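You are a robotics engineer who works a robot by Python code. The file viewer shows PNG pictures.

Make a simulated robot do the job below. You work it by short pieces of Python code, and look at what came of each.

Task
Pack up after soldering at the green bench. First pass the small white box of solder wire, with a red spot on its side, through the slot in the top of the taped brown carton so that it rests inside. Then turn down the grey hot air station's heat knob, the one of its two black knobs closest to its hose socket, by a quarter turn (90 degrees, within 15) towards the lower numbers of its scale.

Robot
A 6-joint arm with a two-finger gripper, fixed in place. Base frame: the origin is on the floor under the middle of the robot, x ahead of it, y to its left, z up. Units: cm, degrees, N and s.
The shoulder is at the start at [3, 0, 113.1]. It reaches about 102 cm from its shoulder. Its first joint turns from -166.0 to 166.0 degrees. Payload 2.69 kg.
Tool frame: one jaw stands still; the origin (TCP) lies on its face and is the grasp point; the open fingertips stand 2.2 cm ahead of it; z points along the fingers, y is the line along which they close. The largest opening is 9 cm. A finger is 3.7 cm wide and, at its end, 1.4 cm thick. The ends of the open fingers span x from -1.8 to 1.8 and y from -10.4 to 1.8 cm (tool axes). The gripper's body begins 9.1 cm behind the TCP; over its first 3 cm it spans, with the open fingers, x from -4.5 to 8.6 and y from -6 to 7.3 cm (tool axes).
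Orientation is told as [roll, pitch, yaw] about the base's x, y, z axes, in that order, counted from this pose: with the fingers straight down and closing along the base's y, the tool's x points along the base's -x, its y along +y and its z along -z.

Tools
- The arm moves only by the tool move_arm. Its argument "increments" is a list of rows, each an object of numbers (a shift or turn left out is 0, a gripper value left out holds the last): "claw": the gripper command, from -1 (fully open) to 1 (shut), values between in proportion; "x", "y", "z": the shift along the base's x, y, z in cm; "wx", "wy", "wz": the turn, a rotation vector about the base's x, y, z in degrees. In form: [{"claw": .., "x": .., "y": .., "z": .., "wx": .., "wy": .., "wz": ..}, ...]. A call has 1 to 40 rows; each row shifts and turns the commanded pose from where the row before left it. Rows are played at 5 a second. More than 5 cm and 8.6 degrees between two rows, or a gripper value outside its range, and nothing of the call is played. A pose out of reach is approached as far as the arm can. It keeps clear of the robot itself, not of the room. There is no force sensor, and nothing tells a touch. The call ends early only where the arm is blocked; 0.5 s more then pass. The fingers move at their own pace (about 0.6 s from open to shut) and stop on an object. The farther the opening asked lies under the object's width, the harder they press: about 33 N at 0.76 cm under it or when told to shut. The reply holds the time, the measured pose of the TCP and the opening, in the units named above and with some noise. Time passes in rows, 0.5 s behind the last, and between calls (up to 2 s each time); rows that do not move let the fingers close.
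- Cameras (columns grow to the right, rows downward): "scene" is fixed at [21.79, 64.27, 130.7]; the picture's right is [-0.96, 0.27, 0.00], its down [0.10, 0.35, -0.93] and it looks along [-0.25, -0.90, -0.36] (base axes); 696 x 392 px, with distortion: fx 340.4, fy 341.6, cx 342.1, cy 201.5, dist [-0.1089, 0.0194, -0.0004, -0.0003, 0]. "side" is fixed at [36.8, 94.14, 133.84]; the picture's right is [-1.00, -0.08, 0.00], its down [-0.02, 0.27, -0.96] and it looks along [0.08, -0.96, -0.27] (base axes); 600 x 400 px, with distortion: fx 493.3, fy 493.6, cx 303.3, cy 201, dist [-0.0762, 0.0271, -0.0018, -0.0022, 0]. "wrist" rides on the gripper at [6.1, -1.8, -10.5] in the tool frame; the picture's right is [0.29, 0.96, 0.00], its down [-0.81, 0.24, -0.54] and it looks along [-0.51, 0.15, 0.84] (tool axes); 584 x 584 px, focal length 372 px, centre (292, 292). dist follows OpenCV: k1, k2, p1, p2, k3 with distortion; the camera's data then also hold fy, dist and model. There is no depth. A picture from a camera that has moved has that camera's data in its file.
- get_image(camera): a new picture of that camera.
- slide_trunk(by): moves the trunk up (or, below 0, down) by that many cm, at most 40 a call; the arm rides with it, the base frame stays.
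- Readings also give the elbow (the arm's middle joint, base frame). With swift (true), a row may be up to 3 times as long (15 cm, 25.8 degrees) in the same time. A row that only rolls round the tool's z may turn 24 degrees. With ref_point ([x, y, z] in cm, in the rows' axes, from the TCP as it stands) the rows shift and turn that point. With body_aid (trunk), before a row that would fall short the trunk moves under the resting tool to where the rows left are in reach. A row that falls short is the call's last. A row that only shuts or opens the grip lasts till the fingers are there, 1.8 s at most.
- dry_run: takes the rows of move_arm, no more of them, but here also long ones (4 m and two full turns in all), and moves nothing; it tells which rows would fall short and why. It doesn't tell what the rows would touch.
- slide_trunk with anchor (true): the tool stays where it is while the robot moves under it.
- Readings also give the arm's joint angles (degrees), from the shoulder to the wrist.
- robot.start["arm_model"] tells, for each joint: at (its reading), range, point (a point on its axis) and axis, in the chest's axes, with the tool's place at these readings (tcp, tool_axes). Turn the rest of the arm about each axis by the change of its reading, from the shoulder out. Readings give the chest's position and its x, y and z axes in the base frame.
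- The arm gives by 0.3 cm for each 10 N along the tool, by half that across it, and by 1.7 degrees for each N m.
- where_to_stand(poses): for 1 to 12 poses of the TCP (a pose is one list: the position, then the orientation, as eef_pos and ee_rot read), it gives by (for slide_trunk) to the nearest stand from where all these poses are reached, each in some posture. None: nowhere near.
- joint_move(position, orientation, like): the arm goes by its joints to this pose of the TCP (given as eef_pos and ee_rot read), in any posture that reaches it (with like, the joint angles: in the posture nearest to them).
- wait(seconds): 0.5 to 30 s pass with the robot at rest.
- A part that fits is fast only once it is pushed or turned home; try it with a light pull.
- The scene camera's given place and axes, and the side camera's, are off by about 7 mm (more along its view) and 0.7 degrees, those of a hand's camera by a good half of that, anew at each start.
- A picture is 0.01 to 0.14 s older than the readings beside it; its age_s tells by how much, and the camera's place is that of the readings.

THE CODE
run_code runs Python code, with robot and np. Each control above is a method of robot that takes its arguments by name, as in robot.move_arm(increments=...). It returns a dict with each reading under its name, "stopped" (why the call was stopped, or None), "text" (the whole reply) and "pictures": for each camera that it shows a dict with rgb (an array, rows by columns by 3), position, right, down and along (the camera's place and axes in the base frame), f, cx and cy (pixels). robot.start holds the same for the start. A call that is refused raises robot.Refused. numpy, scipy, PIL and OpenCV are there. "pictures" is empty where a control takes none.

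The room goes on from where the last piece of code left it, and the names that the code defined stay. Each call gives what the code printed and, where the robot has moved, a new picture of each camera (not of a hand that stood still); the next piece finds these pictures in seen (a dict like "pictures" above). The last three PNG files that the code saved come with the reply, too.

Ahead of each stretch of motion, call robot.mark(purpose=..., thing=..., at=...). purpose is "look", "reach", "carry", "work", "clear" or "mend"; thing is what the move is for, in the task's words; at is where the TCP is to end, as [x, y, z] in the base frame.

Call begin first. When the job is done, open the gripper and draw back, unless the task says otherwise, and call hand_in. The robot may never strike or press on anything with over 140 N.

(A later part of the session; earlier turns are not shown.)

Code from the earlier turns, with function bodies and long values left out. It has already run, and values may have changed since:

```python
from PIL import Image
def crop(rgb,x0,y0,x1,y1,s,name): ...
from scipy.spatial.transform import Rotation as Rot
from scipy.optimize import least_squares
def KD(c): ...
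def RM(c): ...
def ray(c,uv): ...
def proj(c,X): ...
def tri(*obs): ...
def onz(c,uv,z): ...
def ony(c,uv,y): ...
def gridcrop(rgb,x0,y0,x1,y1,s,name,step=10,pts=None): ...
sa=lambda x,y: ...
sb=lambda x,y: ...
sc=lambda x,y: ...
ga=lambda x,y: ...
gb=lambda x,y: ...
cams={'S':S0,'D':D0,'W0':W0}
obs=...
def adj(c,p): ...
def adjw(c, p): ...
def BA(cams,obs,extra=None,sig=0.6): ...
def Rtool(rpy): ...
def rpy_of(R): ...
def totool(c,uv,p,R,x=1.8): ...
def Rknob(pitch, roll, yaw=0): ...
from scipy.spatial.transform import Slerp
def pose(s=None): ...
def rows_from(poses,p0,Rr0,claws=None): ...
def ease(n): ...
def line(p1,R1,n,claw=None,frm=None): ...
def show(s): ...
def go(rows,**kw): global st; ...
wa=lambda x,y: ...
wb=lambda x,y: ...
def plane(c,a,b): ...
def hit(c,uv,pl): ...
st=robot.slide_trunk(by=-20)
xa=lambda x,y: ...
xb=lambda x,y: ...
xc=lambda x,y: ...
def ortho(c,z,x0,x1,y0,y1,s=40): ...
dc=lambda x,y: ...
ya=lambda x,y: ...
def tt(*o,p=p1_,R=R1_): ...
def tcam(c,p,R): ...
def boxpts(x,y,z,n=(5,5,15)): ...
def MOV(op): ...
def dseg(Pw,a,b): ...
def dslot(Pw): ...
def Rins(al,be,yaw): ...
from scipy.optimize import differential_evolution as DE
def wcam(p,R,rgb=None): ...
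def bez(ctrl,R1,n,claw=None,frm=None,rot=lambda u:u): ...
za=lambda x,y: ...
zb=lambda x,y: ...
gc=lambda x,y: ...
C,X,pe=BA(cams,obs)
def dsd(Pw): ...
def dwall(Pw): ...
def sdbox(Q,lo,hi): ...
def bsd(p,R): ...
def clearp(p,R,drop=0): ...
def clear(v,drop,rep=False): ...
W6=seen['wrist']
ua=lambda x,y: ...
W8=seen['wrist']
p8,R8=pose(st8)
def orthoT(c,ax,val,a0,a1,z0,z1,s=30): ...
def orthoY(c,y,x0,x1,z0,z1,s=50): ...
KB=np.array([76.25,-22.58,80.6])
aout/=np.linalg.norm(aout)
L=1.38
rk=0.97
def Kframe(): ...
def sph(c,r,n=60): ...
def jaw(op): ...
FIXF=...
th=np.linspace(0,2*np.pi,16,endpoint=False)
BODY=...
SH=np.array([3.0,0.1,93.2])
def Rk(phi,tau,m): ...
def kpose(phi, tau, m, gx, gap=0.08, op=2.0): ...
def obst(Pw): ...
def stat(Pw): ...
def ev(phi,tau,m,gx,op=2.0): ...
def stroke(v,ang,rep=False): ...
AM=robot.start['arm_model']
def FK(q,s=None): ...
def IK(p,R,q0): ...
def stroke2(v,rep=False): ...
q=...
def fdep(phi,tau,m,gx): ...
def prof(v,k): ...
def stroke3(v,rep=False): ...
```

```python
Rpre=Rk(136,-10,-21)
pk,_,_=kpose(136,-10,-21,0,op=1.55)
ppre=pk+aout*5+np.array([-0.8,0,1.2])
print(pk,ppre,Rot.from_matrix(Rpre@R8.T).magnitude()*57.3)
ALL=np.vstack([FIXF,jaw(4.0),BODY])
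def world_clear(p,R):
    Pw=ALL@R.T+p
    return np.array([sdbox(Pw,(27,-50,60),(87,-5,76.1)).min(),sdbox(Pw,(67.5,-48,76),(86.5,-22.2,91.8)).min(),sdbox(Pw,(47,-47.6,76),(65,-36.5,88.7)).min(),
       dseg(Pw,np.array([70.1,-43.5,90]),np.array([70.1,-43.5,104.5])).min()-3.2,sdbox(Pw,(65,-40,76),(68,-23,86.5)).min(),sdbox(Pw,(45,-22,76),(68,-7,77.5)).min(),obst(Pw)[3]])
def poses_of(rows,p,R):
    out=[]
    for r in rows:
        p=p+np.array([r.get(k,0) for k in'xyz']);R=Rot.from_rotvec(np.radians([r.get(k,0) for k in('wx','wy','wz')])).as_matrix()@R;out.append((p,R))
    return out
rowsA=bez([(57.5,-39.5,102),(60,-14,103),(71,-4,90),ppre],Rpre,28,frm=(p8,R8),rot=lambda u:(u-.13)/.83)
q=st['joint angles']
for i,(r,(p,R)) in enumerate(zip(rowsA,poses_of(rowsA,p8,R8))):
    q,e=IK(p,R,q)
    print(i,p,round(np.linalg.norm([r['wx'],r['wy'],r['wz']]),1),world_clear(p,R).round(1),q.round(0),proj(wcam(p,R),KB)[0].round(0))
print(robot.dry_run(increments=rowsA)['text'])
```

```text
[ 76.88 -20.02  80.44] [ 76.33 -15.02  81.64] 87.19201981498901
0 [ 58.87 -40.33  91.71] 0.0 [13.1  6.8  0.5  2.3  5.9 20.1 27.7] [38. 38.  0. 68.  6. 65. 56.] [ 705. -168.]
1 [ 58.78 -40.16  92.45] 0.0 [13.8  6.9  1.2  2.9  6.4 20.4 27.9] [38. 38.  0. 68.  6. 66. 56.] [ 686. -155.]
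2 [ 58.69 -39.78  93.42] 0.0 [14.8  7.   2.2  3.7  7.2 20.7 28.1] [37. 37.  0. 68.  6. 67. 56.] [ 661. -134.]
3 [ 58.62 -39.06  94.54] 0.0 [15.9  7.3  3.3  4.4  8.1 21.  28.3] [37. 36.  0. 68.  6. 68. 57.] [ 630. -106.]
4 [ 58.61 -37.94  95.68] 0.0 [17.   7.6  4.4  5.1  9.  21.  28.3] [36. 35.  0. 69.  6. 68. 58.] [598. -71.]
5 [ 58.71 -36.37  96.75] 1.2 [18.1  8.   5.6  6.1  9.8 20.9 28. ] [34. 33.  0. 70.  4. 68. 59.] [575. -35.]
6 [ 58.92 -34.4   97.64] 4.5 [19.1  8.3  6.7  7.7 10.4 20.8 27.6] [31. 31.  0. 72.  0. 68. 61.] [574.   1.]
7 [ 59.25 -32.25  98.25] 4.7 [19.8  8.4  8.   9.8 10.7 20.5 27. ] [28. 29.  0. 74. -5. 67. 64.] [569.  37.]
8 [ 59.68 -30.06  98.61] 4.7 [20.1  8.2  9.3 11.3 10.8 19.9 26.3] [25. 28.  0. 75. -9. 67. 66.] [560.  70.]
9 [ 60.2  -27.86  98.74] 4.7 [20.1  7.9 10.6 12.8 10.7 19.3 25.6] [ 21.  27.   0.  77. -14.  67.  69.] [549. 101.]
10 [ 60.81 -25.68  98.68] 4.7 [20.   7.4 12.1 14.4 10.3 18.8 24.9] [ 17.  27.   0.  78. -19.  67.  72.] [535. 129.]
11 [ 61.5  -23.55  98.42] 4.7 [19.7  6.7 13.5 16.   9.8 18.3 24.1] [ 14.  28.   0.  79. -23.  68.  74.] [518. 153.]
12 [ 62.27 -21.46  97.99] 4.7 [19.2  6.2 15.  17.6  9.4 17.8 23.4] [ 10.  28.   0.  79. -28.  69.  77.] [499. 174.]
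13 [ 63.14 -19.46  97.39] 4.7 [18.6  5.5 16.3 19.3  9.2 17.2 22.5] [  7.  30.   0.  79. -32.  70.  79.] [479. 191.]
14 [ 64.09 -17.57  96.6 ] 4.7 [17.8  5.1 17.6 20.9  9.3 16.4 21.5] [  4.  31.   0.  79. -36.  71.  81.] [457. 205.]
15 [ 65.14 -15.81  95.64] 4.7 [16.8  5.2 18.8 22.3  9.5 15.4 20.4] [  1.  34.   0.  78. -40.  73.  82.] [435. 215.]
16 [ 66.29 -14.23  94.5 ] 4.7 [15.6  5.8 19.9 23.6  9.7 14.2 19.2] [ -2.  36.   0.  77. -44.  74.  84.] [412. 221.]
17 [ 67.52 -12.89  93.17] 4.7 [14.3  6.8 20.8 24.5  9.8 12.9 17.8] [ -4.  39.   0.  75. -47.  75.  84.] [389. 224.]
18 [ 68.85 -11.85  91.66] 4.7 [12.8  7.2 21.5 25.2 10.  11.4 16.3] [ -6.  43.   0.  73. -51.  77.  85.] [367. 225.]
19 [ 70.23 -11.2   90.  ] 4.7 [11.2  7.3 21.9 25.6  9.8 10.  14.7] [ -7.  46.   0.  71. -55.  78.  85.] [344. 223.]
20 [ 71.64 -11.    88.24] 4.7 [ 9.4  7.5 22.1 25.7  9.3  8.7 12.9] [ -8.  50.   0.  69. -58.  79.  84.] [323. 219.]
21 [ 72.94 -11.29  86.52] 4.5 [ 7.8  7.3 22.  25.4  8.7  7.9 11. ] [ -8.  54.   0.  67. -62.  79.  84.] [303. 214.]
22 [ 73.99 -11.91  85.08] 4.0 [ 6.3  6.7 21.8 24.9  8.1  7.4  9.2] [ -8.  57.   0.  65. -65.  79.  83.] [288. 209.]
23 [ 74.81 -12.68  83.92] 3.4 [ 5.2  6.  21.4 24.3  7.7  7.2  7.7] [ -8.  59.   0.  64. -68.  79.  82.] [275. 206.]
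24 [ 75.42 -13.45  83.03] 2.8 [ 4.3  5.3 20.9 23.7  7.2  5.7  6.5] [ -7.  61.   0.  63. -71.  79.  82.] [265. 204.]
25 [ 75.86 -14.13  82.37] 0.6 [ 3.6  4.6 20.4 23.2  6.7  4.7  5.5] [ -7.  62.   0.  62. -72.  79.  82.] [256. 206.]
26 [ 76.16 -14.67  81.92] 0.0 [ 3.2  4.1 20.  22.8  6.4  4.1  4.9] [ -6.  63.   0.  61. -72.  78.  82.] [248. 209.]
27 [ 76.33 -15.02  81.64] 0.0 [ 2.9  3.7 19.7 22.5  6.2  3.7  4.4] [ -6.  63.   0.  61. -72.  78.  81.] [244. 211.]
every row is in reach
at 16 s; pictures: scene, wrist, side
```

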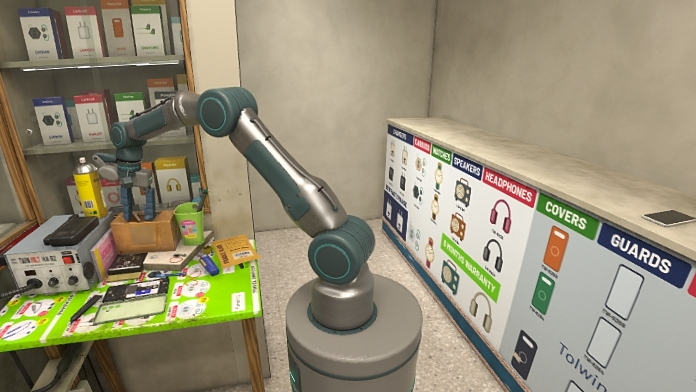

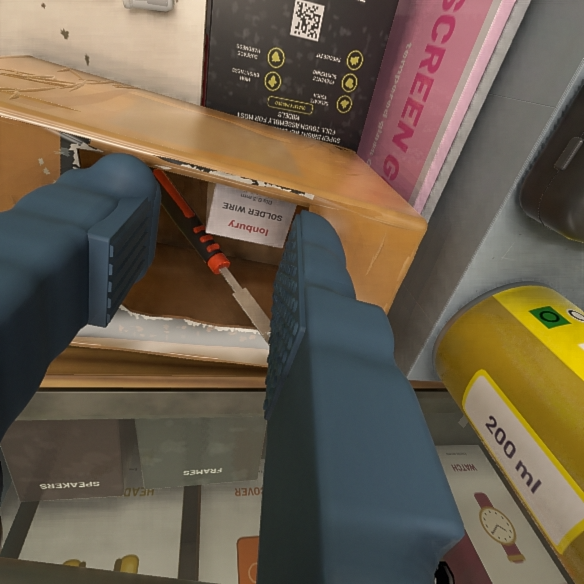

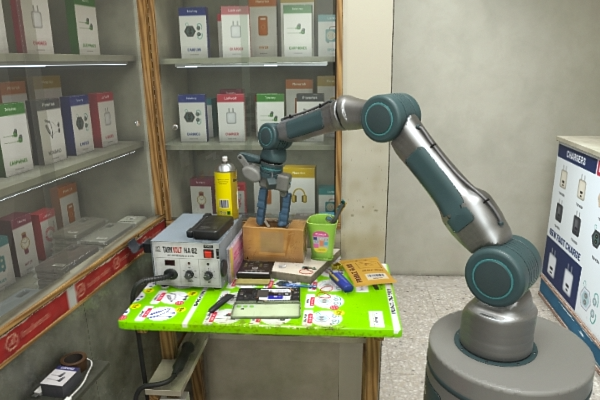

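```python
Rmid=Slerp([0,1],Rot.from_matrix([R8,Rpre]))(0.68).as_matrix()
rows=bez([(57.6,-40.8,101),(60,-20,102),(68,-12.5,92.5)],Rmid,14,rot=lambda u:(u-.15)/.85)
for r,(p,R) in zip(rows,poses_of(rows,p8,R8)): print(p,world_clear(p,R).round(1))
print(proj(wcam(p,R),KB),robot.dry_run(increments=rows)['text'])
robot.mark(purpose='clear',thing='taped brown carton',at=[58.6,-37,97])
robot.mark(purpose='reach',thing="hot air station's heat knob",at=pk.round(2).tolist())
go(rows)
```

```text
[ 58.82 -40.37  92.11] [13.5  6.9  0.9  2.6  6.2 20.3 27.9]
[ 58.66 -39.98  93.73] [15.1  7.1  2.5  4.   7.4 21.1 28.4]
[ 58.59 -38.62  95.79] [17.2  7.7  4.6  5.1  9.1 21.6 28.7]
[ 58.79 -36.    97.59] [19.   8.4  6.5  6.8 10.4 21.6 28.3]
[ 59.23 -33.01  98.61] [20.1  8.6  8.2  9.4 11.  21.1 27.5]
[ 59.85 -29.9   99.06] [20.5  8.4  9.8 11.3 11.1 20.3 26.4]
[ 60.64 -26.8   99.07] [20.4  7.8 11.6 13.5 10.8 19.4 25.3]
[ 61.58 -23.77  98.69] [19.9  6.8 13.5 15.8 10.  18.6 24.2]
[ 62.69 -20.85  97.95] [19.1  5.9 15.5 18.1  9.4 17.7 23.1]
[ 63.96 -18.13  96.86] [18.   5.1 17.2 20.4  9.2 16.6 21.7]
[ 65.4  -15.65  95.43] [16.6  5.1 18.9 22.4  9.4 15.2 20.1]
[ 66.63 -13.97  94.08] [15.2  5.9 20.  23.7  9.5 13.8 18.7]
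[ 67.52 -12.97  93.07] [14.2  6.7 20.7 24.4  9.6 12.8 17.7]
[ 68.  -12.5  92.5] [13.6  7.2 21.  24.7  9.7 12.2 17.1]
[[380.32 226.41]] every row is in reach
{'stopped': None, 'time_s': 19.1, 'eef_pos': [67.86, -12.57, 92.56], 'ee_rot': [-25.0, -40.6, -53.4], 'finger_gap': 4.37, 'joint angles': [-4.2, 39.5, 0.0, 76.0, -48.5, 75.0, 85.1], 'elbow': [31.65, 1.96, 122.2], 'trunk travel left (down, up)': [0.0, 54.0]}
at 19 s; pictures: scene, wrist, side
```

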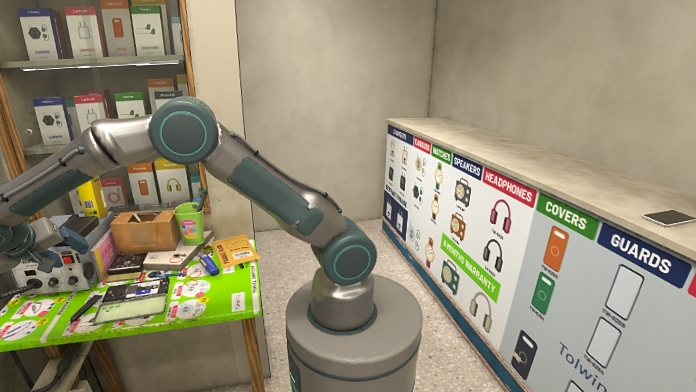

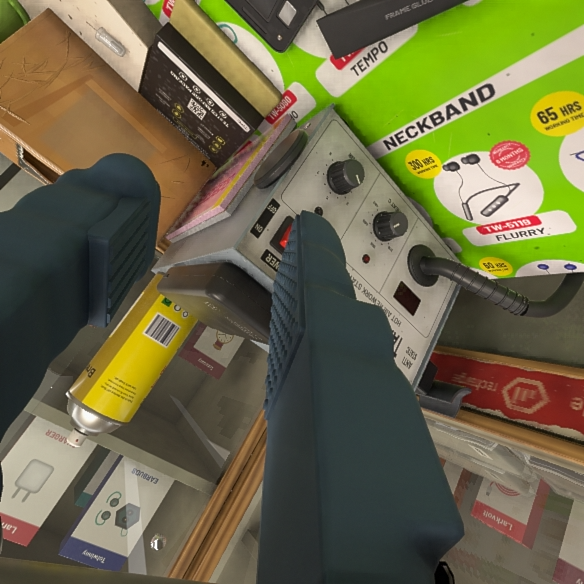

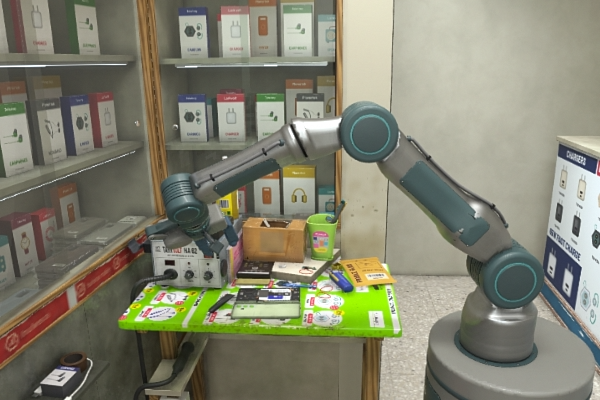

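```python
W9=seen['wrist'];S9=seen['scene'];D9=seen['side'];st9=st;p9,R9=pose(st9);c9=adjw(W9,pe[12:18])
Image.fromarray(orthoY(c9,-22.55,67,85,76,86,65)).save('a.png')
gridcrop(W9['rgb'],300,130,470,310,6,'b.png')
```

```text
at 19 s; pictures: a.png, b.png
```

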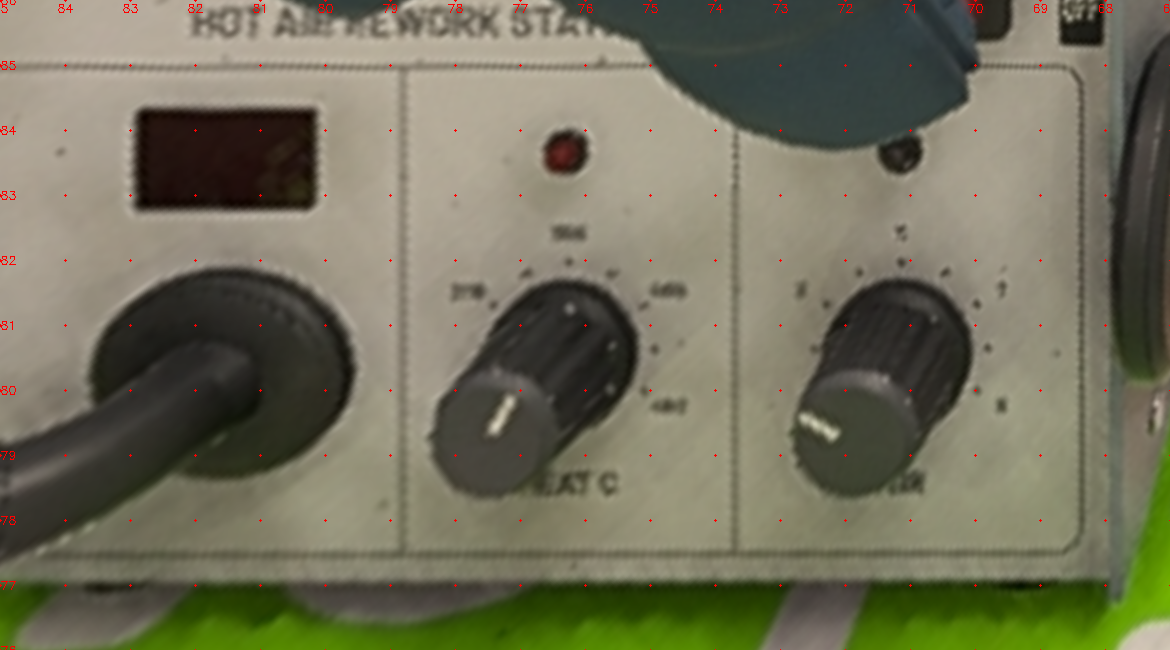

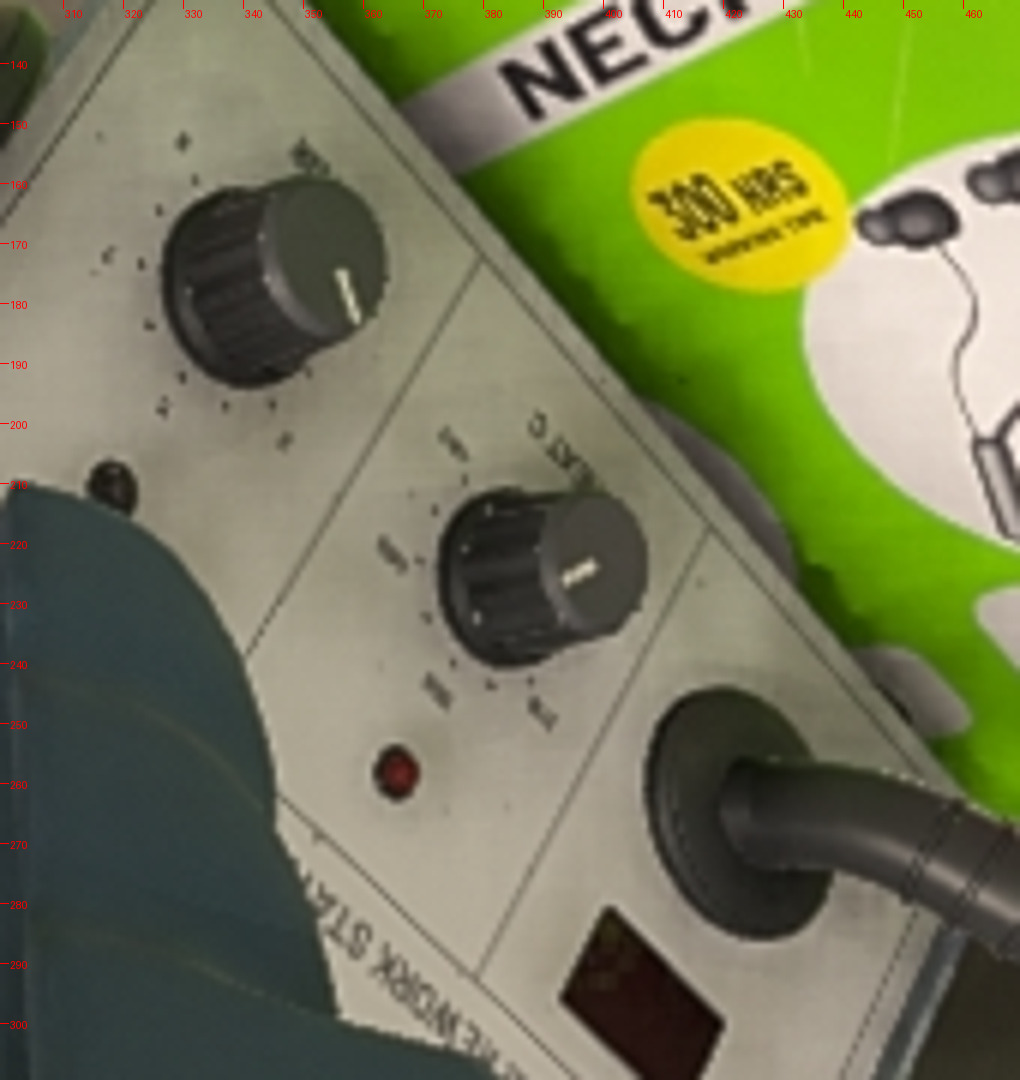

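```python
KB=np.array([76.25,-22.58,80.65])
o=c9['position'];fc=np.array([77.38,-22.55-0.05*1.18,79.33]);d=fc-o
t=((KB-o)[[0,2]]@d[[0,2]])/(d[[0,2]]@d[[0,2]]);print('L',(o+d*t-KB)@aout,o+d*t-KB)
def rknob(z): return 1.04+0.16*np.clip(z,-L,0)/L
def knob_sd(q):   # knob frame, z into the panel
    dr=np.hypot(q[...,0],q[...,1])-rknob(q[...,2]);dz=-L-q[...,2]
    return np.where((dr>0)&(dz>0),np.hypot(dr,dz),np.maximum(dr,dz))
def bulb(op):
    a=np.arcsin((op-3.5)/8.7);return np.array([0,-4.5+8.7*np.sin(-a),-8+8.7*np.cos(a)])
TIP=np.array([(x,0,z) for x in np.linspace(-1.7,1.7,35) for z in np.linspace(0,2.1,12)])
def grip(tau,m,gx,gap,extra=0.0):
    Rl=Rot.from_euler('YX',[-tau,m],degrees=True).as_matrix();op=1.6
    for it in range(4):
        bc=bulb(op);bo=bulb(op+extra);t=np.zeros(3)
        t[2]=-gap-max((FIXF@Rl.T)[:,2].max(),(Rl@bo)[2]+1.05*abs(np.sin(np.radians(tau)))+1.0)
        t[0]=-(Rl@(bc+[gx,0,0]))[0]
        for _ in range(12): t[1]-=knob_sd(TIP@Rl.T+t+[0,0,0]).min() if it or _ else -2
        for _ in range(8):
            ax=(bulb(op)+np.linspace(-1.05,1.05,15)[:,None]*[1,0,0])@Rl.T+t
            op-=(knob_sd(ax).min()-1.0)
    Q=TIP@Rl.T+t;c=Q[np.argmin(knob_sd(Q))];b=ax[np.argmin(knob_sd(ax))]
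    return t,Rl,op,c,b
for tau in(-12,-6,0,14):
  for m in(-18,-22):
    t,Rl,op,c,b=grip(tau,m,0,0.05,0.4);print(tau,m,t,'op %.2f'%op,'fixed',c+[0,0,L],'bulb',b+[0,0,L])
```

```text
L 1.6347908701933729 [0.04 1.64 0.03]
-12 -18 [-0.26  0.42 -2.69] op 1.57 fixed [-0.06  0.89  0.13] bulb [ 0.   -1.88 -0.08]
-12 -22 [-0.28  0.26 -2.82] op 1.49 fixed [-0.28  0.84  0.01] bulb [ 0.   -1.87 -0.1 ]
-6 -18 [-0.13  0.47 -2.64] op 1.63 fixed [-0.    0.88  0.01] bulb [-0.   -1.88  0.02]
-6 -22 [-0.15  0.31 -2.78] op 1.55 fixed [0.   0.88 0.01] bulb [ 0.   -1.88 -0.  ]
0 -18 [-0.    0.48 -2.55] op 1.66 fixed [0.   0.89 0.1 ] bulb [ 0.   -1.9   0.13]
0 -22 [-0.    0.32 -2.69] op 1.58 fixed [0.   0.89 0.1 ] bulb [ 0.   -1.89  0.11]
14 -18 [ 0.3   0.42 -2.71] op 1.57 fixed [0.05 0.89 0.1 ] bulb [-0.   -1.87 -0.12]
14 -22 [ 0.33  0.25 -2.84] op 1.47 fixed [0.04 0.89 0.11] bulb [-0.   -1.87 -0.14]
at 19 s; pictures: none, as the robot has not moved
```

```python
L=1.63
def gpose(phi,tau,m,gx=0,gap=0.1,extra=0.5):
    t,Rl,op,c,b=grip(tau,m,gx,gap,extra);Rz=Kframe()@Rot.from_euler('z',phi,degrees=True).as_matrix()
    return KB+Rz@t,Rz@Rl,op,c,b
def obst2(p,R,op):
    Pw=np.vstack([FIXF,jaw(op),BODY])@R.T+p
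    return np.r_[np.linalg.norm(p-R[:,2]*23.8-SH),obst(Pw),-((Pw[:len(Pw)-len(BODY)]-KB)@Kframe())[:,2].max()]
for m in(-19,-21):
  for k in np.linspace(0,1,7):
    phi,tau=136-91*k,-10+24*k
    p,R,op,c,b=gpose(phi,tau,m);print(m,round(phi),p,'op %.2f'%op,(c+[0,0,L])[2].round(2),(b+[0,0,L])[2].round(2),obst2(p,R,op+(0.5 if k in(0,1) else 0)))
pk,Rpre,op,_,_=gpose(136,-10,-20)
ppre=pk+aout*4+np.array([-0.6,0,0.9])
rows=bez([(72.5,-10.5,86.5),(75.5,-12.5,82.7),ppre],Rpre,9,claw=0.25,frm=(p9,R9),rot=lambda u:u/.9)
for r,(p,R) in zip(rows,poses_of(rows,p9,R9)): print(p,world_clear(p,R).round(1))
print(robot.dry_run(increments=rows)['text'])
robot.mark(purpose='reach',thing="hot air station's heat knob",at=pk.round(2).tolist())
go(rows)
```

```text
-19 136 [ 76.87 -19.76  80.51] op 1.64 0.03 0.1 [72.31  1.79  0.78  0.73  1.75  0.12]
-19 121 [ 76.74 -19.81  80.33] op 1.66 0.09 0.17 [73.13  0.77  0.9   1.42  2.03  0.36]
-19 106 [ 76.56 -19.86  80.22] op 1.67 0.16 0.24 [73.58  0.48  1.32  1.91  2.58  0.35]
-19 90 [ 76.34 -19.85  80.19] op 1.67 0.16 0.24 [73.85  0.97  1.61  2.42  2.89  0.35]
-19 75 [ 76.14 -19.78  80.25] op 1.66 0.09 0.17 [74.14  1.08  1.41  2.16  2.58  0.35]
-19 60 [ 75.97 -19.72  80.38] op 1.64 0.03 0.1 [74.69  1.53  0.98  1.61  2.1   0.36]
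-19 45 [ 75.87 -19.67  80.58] op 1.61 0.02 0.02 [75.68  1.85  0.42  1.25  1.47  0.12]
-21 136 [ 76.81 -19.7   80.58] op 1.58 0.13 0.08 [71.59  1.86  0.84  0.7   1.8   0.12]
-21 121 [ 76.71 -19.71  80.4 ] op 1.62 0.0 0.14 [72.61  1.28  0.94  1.43  2.04  0.39]
-21 106 [ 76.55 -19.76  80.27] op 1.67 0.05 0.23 [73.28  1.02  1.35  1.91  2.59  0.37]
-21 90 [ 76.35 -19.75  80.24] op 1.67 0.05 0.23 [73.78  1.52  1.63  2.42  2.9   0.37]
-21 75 [ 76.16 -19.68  80.33] op 1.62 0.0 0.14 [74.32  1.62  1.42  2.16  2.58  0.39]
-21 60 [ 76.02 -19.66  80.47] op 1.58 0.13 0.08 [75.11  1.85  0.99  1.64  2.1   0.38]
-21 45 [ 75.92 -19.61  80.64] op 1.56 0.07 0.01 [76.3   1.9   0.41  1.31  1.47  0.11]
[ 68.3  -12.38  91.99] [13.1  7.  21.  24.8  9.6 11.7 16.7]
[ 69.25 -12.05  90.75] [11.9  6.8 21.1 24.9  9.4 10.6 15.4]
[ 70.56 -11.78  89.04] [10.2  6.7 21.3 25.   8.9  9.1 13.6]
[ 71.89 -11.75  87.33] [ 8.5  6.8 21.4 24.9  8.3  8.  11.8]
[ 73.21 -12.03  85.63] [ 6.9  6.6 21.4 24.7  7.8  7.3 10. ]
[ 74.47 -12.71  84.01] [ 5.3  6.  21.2 24.2  7.5  7.   8. ]
[ 75.58 -13.88  82.57] [ 3.8  4.9 20.6 23.4  6.9  5.2  6. ]
[ 76.22 -15.08  81.74] [ 3.   3.8 19.7 22.5  6.2  3.7  4.5]
[ 76.44 -15.72  81.45] [ 2.7  3.1 19.2 22.   5.8  3.2  3.9]
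every row is in reach
{'stopped': None, 'time_s': 21.3, 'eef_pos': [76.62, -15.59, 81.67], 'ee_rot': [-60.1, -45.0, -17.1], 'finger_gap': 3.35, 'joint angles': [-5.3, 63.6, 0.0, 59.8, -72.4, 78.8, 81.0], 'elbow': [40.72, 3.44, 107.65], 'trunk travel left (down, up)': [0.0, 54.0]}
at 21 s; pictures: scene, wrist, side
```

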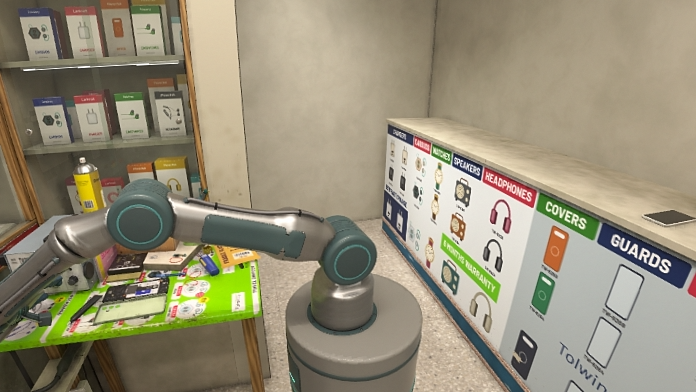

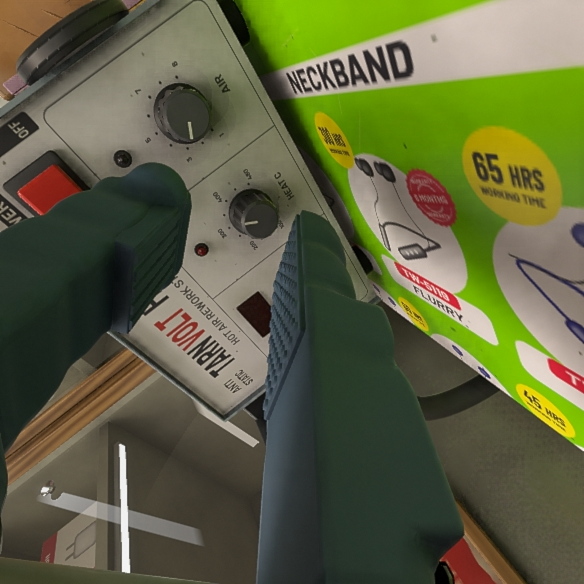

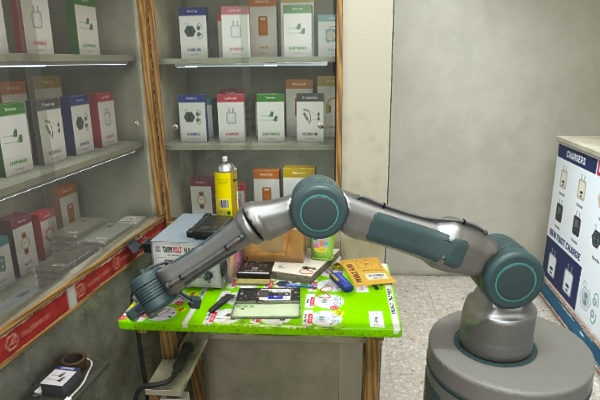

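```python
W10=seen['wrist'];S10=seen['scene'];D10=seen['side'];st10=st;p10,R10=pose(st10);c10=adjw(W10,pe[12:18])
Image.fromarray(np.vstack([orthoY(c9,-22.55,67,85,77,86,60),orthoY(c10,-22.55,67,85,77,86,60)])).save('a.png')
gridcrop(W10['rgb'],135,65,315,285,5,'b.png')
gridcrop(D10['rgb'],110,240,250,335,8,'c.png',pts=proj(C['D'],BODY[:45]@R10.T+p10))
```

```text
at 21 s; pictures: a.png, b.png, c.png
```

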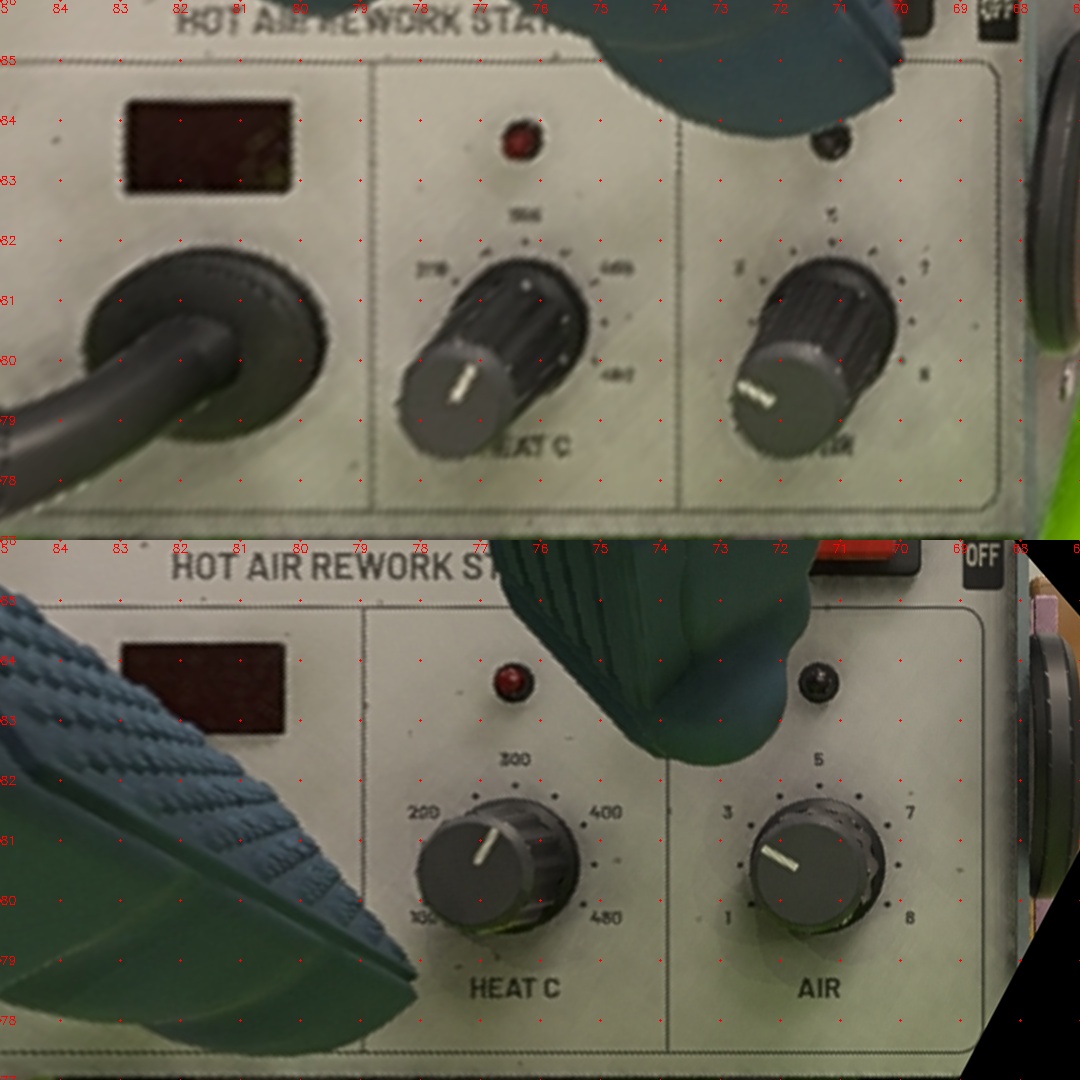

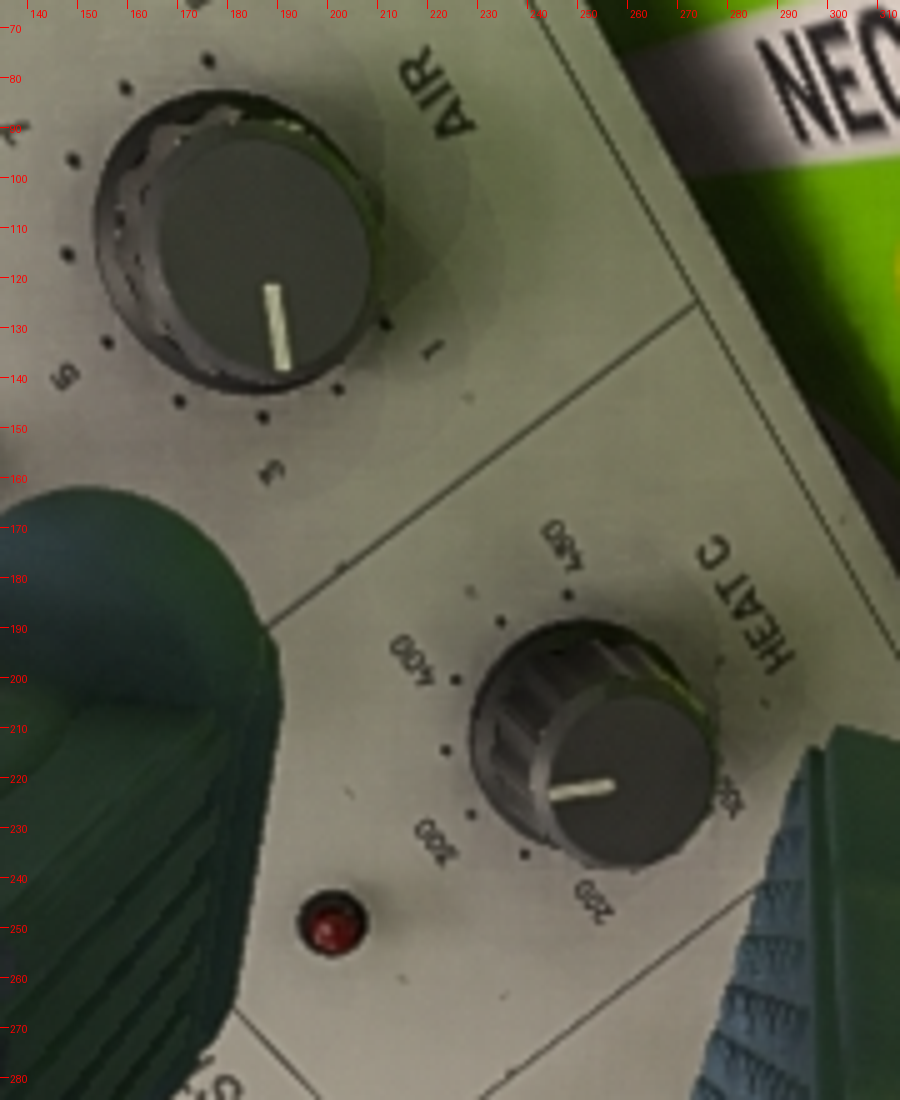

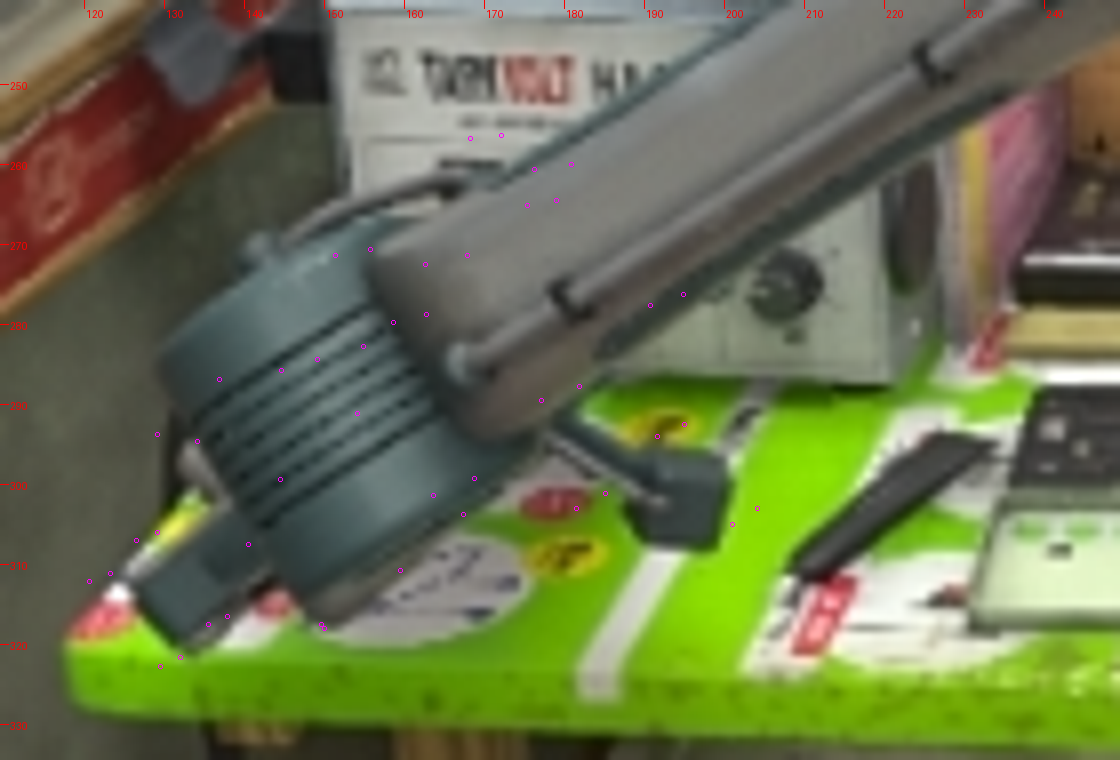

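```python
def opx(c,px,py):
    x=85-px/60;return tuple(proj(c,[x,-22.55-0.05*(x-76.2),86-py/60])[0])
F9={'jBL':(372,511),'jBR':(679,511),'jTL':(372,62),'h0':(525,242),'h30':(565,253),'h60':(594,283),'h90':(604,322),'h120':(595,361),'h-30':(487,252),'a0':(832,242),'a30':(873,252),'a60':(902,282),'a90':(912,322),'a120':(902,361),'a-30':(793,252),'a-60':(763,282),'dTL':(126,100),'dTR':(292,101),'dBR':(290,193),'hptr':(456,402),'aptr':(774,403)}
F10={'jBL':(363,1052),'jBR':(668,1052),'jTL':(363,607),'h0':(515,786),'h30':(555,796),'h60':(584,825),'h90':(594,865),'h120':(584,904),'h-30':(475,796),'a0':(819,786),'a30':(859,796),'a60':(888,825),'a90':(898,865),'a120':(888,904),'a-30':(780,796),'a-60':(751,825),'dTL':(122,645),'dTR':(285,644),'dBR':(285,734),'hptr':(477,863),'aptr':(797,867)}
cams['W9']=W9;cams['W10']=W10;cams['W6']=W6;cams['W8']=W8
for k in F9: obs[k]={'W9':opx(c9,*F9[k]),'W10':opx(c10,F10[k][0],F10[k][1]-540)}
obs['sFL'].pop('S');obs['sFL'].pop('D')
obs['slotC']={'W6':ua(1121,474),'W8':(130+897/5-.5,140+333/5-.5),'W1':wa(808,862),'W2':xc(1012,550)}
obs['collar']['W8']=(130+455/5-.5,140+645/5-.5);obs['sh']['W8']=(130+547/5-.5,140+755/5-.5)
obs['stB']['W9']=tuple(proj(c9,[67.8,-22.13,77.05])[0])
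obs['stB'].pop('W9')
obs['y300']={'W9':(300+738/6-.5,130+205/6-.5),'W0':(154/6-.5,230+372/6-.5),'W5':zb(682,403),'W10':(334,139.5)}
obs['y65']={'W9':(559,114.5),'W0':(516/6-.5,230+467/6-.5),'W10':(512,176)}
obs['y65'].pop('W10');obs['y300'].pop('W10')
pe_old=pe.copy()
C,X,pe2=BA(cams,obs);print(pe2)
for n in list(F9)+['y300','y65','20','collar','khf']: print(n,X[n],[(proj(C[k],X[n])[0]-uv).round(1).tolist() for k,uv in obs[n].items()])
pk_=[k for k in F9 if 'ptr' not in k];Q=np.array([X[k] for k in pk_]);nn=np.linalg.svd(Q-Q.mean(0))[2][2];nn*=np.sign(nn[1]);print('normal',nn*100)
ang=np.radians([0,30,60,90,120,-30]);Hh=np.array([X[k] for k in('h0','h30','h60','h90','h120','h-30')])
e2=np.cross(-nn,[0,0,1]);KBn=(Hh-1.32*(np.cos(ang)[:,None]*[0,0,1]+np.sin(ang)[:,None]*e2)).mean(0);print(KBn,(X['hptr']-KBn)@nn,(X['aptr']-KBn)@nn)
print('cam shift W10',C['W10']['position']-adjw(W10,pe2[12:18])['position'],'true tcp',W10['position']-R10@np.array([6.1,-1.8,-10.5]),p10)
```

```text
[-0.08  0.36 -0.04  0.35  0.24  0.14  0.05  0.16  0.06 -0.12 -0.48 -0.33
  0.25  0.16  0.07 -0.03  0.14  0.11]
jBL [ 79.08 -22.98  77.32] [[-0.0, -0.0], [0.0, 0.0]]
jBR [ 73.9  -22.71  77.32] [[-0.0, -0.0], [0.0, 0.0]]
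jTL [ 79.09 -22.99  84.89] [[-0.1, -0.1], [0.0, 0.1]]
h0 [ 76.5  -22.86  81.84] [[-0.0, -0.1], [0.0, 0.0]]
h30 [ 75.82 -22.81  81.67] [[-0.0, -0.0], [0.0, 0.0]]
h60 [ 75.32 -22.76  81.18] [[-0.0, -0.0], [0.0, 0.0]]
h90 [ 75.16 -22.78  80.5 ] [[-0.1, -0.1], [0.0, 0.1]]
h120 [ 75.33 -22.81  79.83] [[0.0, 0.0], [-0.0, -0.0]]
h-30 [ 77.18 -22.91  81.67] [[0.1, 0.2], [-0.0, -0.1]]
a0 [ 71.33 -22.61  81.83] [[0.1, 0.1], [-0.0, -0.1]]
a30 [ 70.65 -22.58  81.66] [[0.1, 0.2], [-0.0, -0.1]]
a60 [ 70.16 -22.54  81.17] [[0.1, 0.3], [-0.0, -0.1]]
a90 [ 69.99 -22.54  80.49] [[0.1, 0.2], [-0.0, -0.1]]
a120 [ 70.16 -22.55  79.82] [[0.1, 0.2], [-0.0, -0.1]]
a-30 [ 71.99 -22.64  81.66] [[0.1, 0.1], [-0.0, -0.1]]
a-60 [ 72.49 -22.65  81.17] [[0.0, 0.1], [-0.0, -0.0]]
dTL [ 83.21 -23.2   84.25] [[-0.3, -0.3], [0.1, 0.3]]
dTR [ 80.39 -23.01  84.25] [[-0.1, -0.1], [0.0, 0.1]]
dBR [ 80.38 -22.98  82.73] [[-0.3, -0.3], [0.1, 0.2]]
hptr [ 76.45 -21.03  80.68] [[0.2, 0.2], [-0.0, -0.2]]
aptr [ 71.58 -20.85  80.61] [[0.2, 0.3], [-0.0, -0.2]]
y300 [ 75.34 -20.3   76.13] [[-0.3, -0.1], [1.0, 0.4], [0.0, 0.3]]
y65 [ 76.03 -11.74  75.74] [[-0.1, 0.1], [0.5, -0.1]]
20 [ 36.96 -12.29  76.12] [[-0.2, -0.2], [0.0, 0.2], [0.3, -0.9], [0.1, -0.1], [0.0, 0.4], [0.1, 0.1]]
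collar [ 57.25 -43.1   86.11] [[-0.1, -0.2], [-0.5, -0.1], [-0.5, 0.8], [0.5, -0.6]]
khf [ 76.28 -21.27  80.89] [[-0.3, -0.4], [-0.2, -0.2], [-0.2, -0.2]]
normal [ 4.72 99.89  0.08]
[ 76.49 -22.85  80.51] 1.8214091591542927 1.7704506637552575
cam shift W10 [-0.04  0.02 -0.02] true tcp [ 76.54 -15.5   81.61] [ 76.62 -15.59  81.67]
at 21 s; pictures: none, as the robot has not moved
```

```python
pe=pe2
aout=np.array([0.048,1,0]);aout/=np.linalg.norm(aout);KB=np.array([76.45,-22.72,80.55]);L=1.72
M_=-21;T0_,T1_=-9,13;PH0=136;TURN=91
t,Rl,op,c,b=grip(T0_,M_,0,0.08,0.55);print(t,op,c+[0,0,L],b+[0,0,L])
kc=np.array([0,0,-L+0.1]);g=Rl.T@(kc-t);Kc=KB+Kframe()@kc;print(g,Kc)
def spose(k,ph0=PH0,turn=TURN):
    R=Rk(ph0-turn*k,T0_+(T1_-T0_)*k,M_);return Kc-R@g,R
for k in np.linspace(0,1,9): print(round(k,2),spose(k)[0],obst2(*spose(k),op+(0.55 if k in(0,1) else 0)))
ptrue=W10['position']-R10@np.array([6.1,-1.8,-10.5])
pk,Rs=spose(0);side=(Kframe()@Rot.from_euler('z',PH0,degrees=True).as_matrix())[:,1]
papp=pk+side*0.25
rows=bez([papp+aout*2.2,papp],Rs,6,claw=1-2.25/4.5,frm=(ptrue,R10))
rT=rows_from([(pk,Rs)]+[spose(k) for k in ease(16)],papp,Rs)
print(robot.dry_run(increments=rows+rT)['text'])
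c10=adjw(W10,pe[12:18])
gridcrop(W10['rgb'],100,140,330,290,5,'a.png',pts=proj(c10,sph(bulb(3.35)+[1.05,0,0],1.0,300)@R10.T+ptrue))
robot.mark(purpose='reach',thing="hot air station's heat knob",at=pk.round(2).tolist())
go(rows)
```

```text
[-0.22  0.4  -2.94] 1.6561834391591037 [-0.03  0.88  0.02] [-0.   -1.9   0.19]
[ 0.01 -0.85  1.1 ] [ 76.53 -21.1   80.55]
0.0 [ 77.03 -19.81  80.43] [71.54  1.71  0.81  0.71  1.55  0.09]
0.12 [ 76.95 -19.8   80.31] [72.33  1.21  0.89  1.33  1.75  0.43]
0.25 [ 76.84 -19.78  80.22] [72.97  0.89  1.14  1.68  2.15  0.47]
0.38 [ 76.7  -19.78  80.16] [73.49  0.97  1.4   2.06  2.47  0.52]
0.5 [ 76.56 -19.77  80.15] [73.95  1.43  1.63  2.45  2.71  0.5 ]
0.62 [ 76.42 -19.76  80.17] [74.44  1.49  1.53  2.23  2.46  0.45]
0.75 [ 76.29 -19.76  80.24] [75.03  1.55  1.17  1.96  2.08  0.41]
0.88 [ 76.18 -19.77  80.34] [75.77  1.67  0.86  1.54  1.72  0.37]
1.0 [ 76.1  -19.78  80.47] [76.72  1.73  0.29  1.29  1.17  0.03]
every row is in reach
{'stopped': None, 'time_s': 22.8, 'eef_pos': [77.19, -20.11, 80.16], 'ee_rot': [-59.6, -45.1, -15.5], 'finger_gap': 2.29, 'joint angles': [-1.7, 64.2, 0.0, 60.9, -75.5, 73.9, 81.5], 'elbow': [40.94, 0.99, 107.3], 'trunk travel left (down, up)': [0.0, 54.0]}
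at 23 s; pictures: scene, wrist, side, a.png
```

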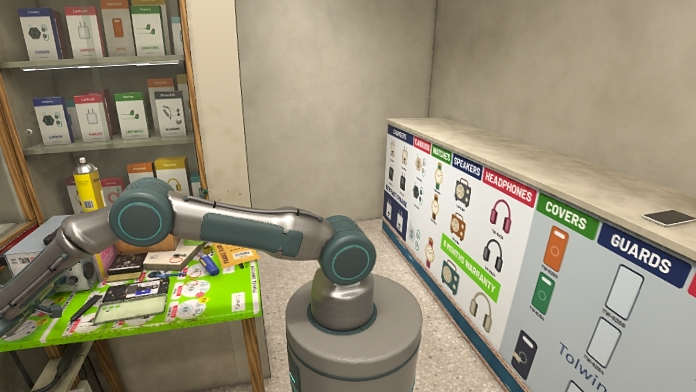

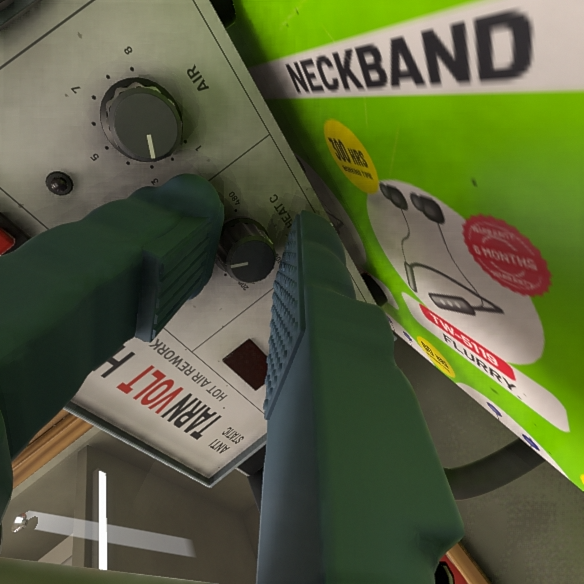

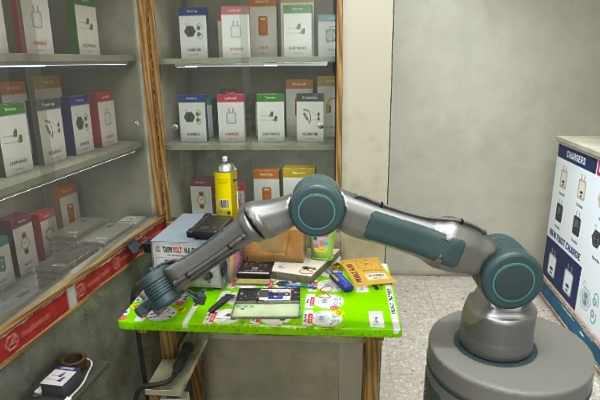

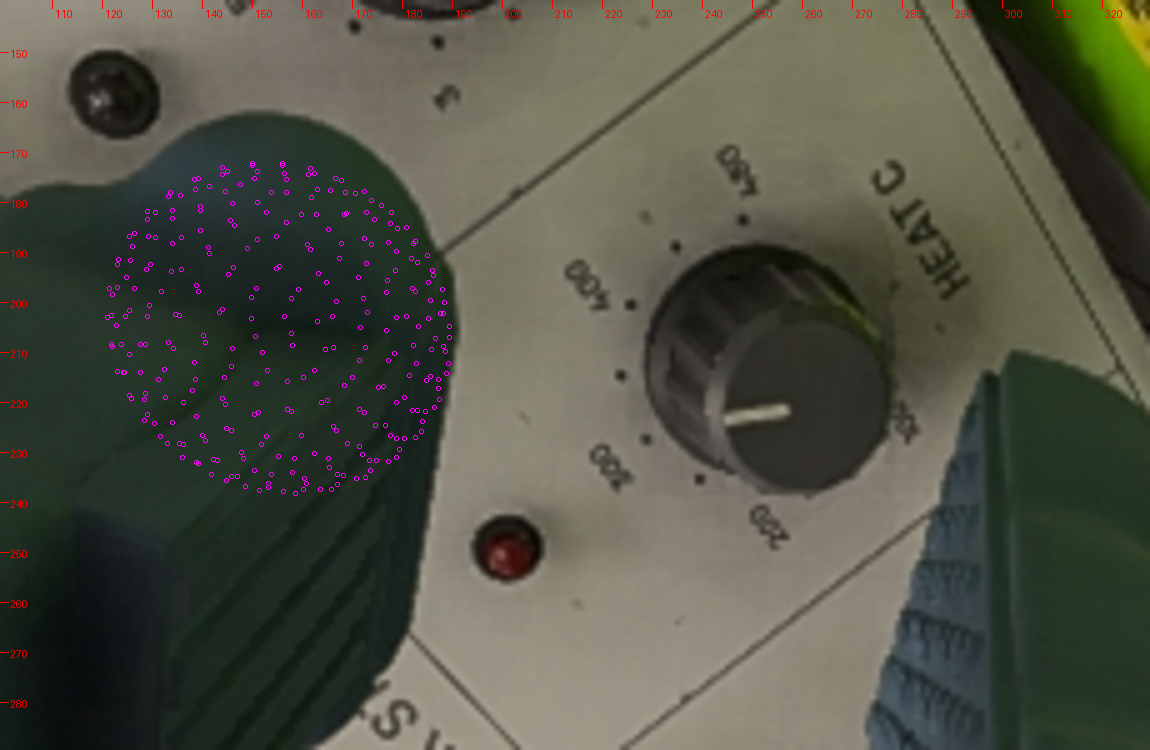

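```python
W11=seen['wrist'];st11=st;p11,R11=pose(st11);c11=adjw(W11,pe[12:18])
ptrue=W11['position']-R11@np.array([6.1,-1.8,-10.5]);print(ptrue,papp,np.degrees(Rot.from_matrix(R11@Rs.T).as_rotvec()))
Kf=Kframe();cir=lambda r,z,n=24:np.array([KB+Kf@[r*np.cos(a),r*np.sin(a),z] for a in np.linspace(0,2*np.pi,n,endpoint=False)])
gridcrop(W11['rgb'],170,160,330,320,6.5,'a.png',pts=proj(c11,np.vstack([cir(0.88,-L),cir(1.33,0,12)])))
Image.fromarray(np.vstack([orthoY(adjw(W10,pe[12:18]),-22.72,67,85,77,86,60),orthoY(c11,-22.72,67,85,77,86,60)])).save('b.png')
```

```text
[ 77.18 -19.99  80.09] [ 77.21 -19.82  80.26] [0.18 0.13 0.23]
at 23 s; pictures: a.png, b.png
```

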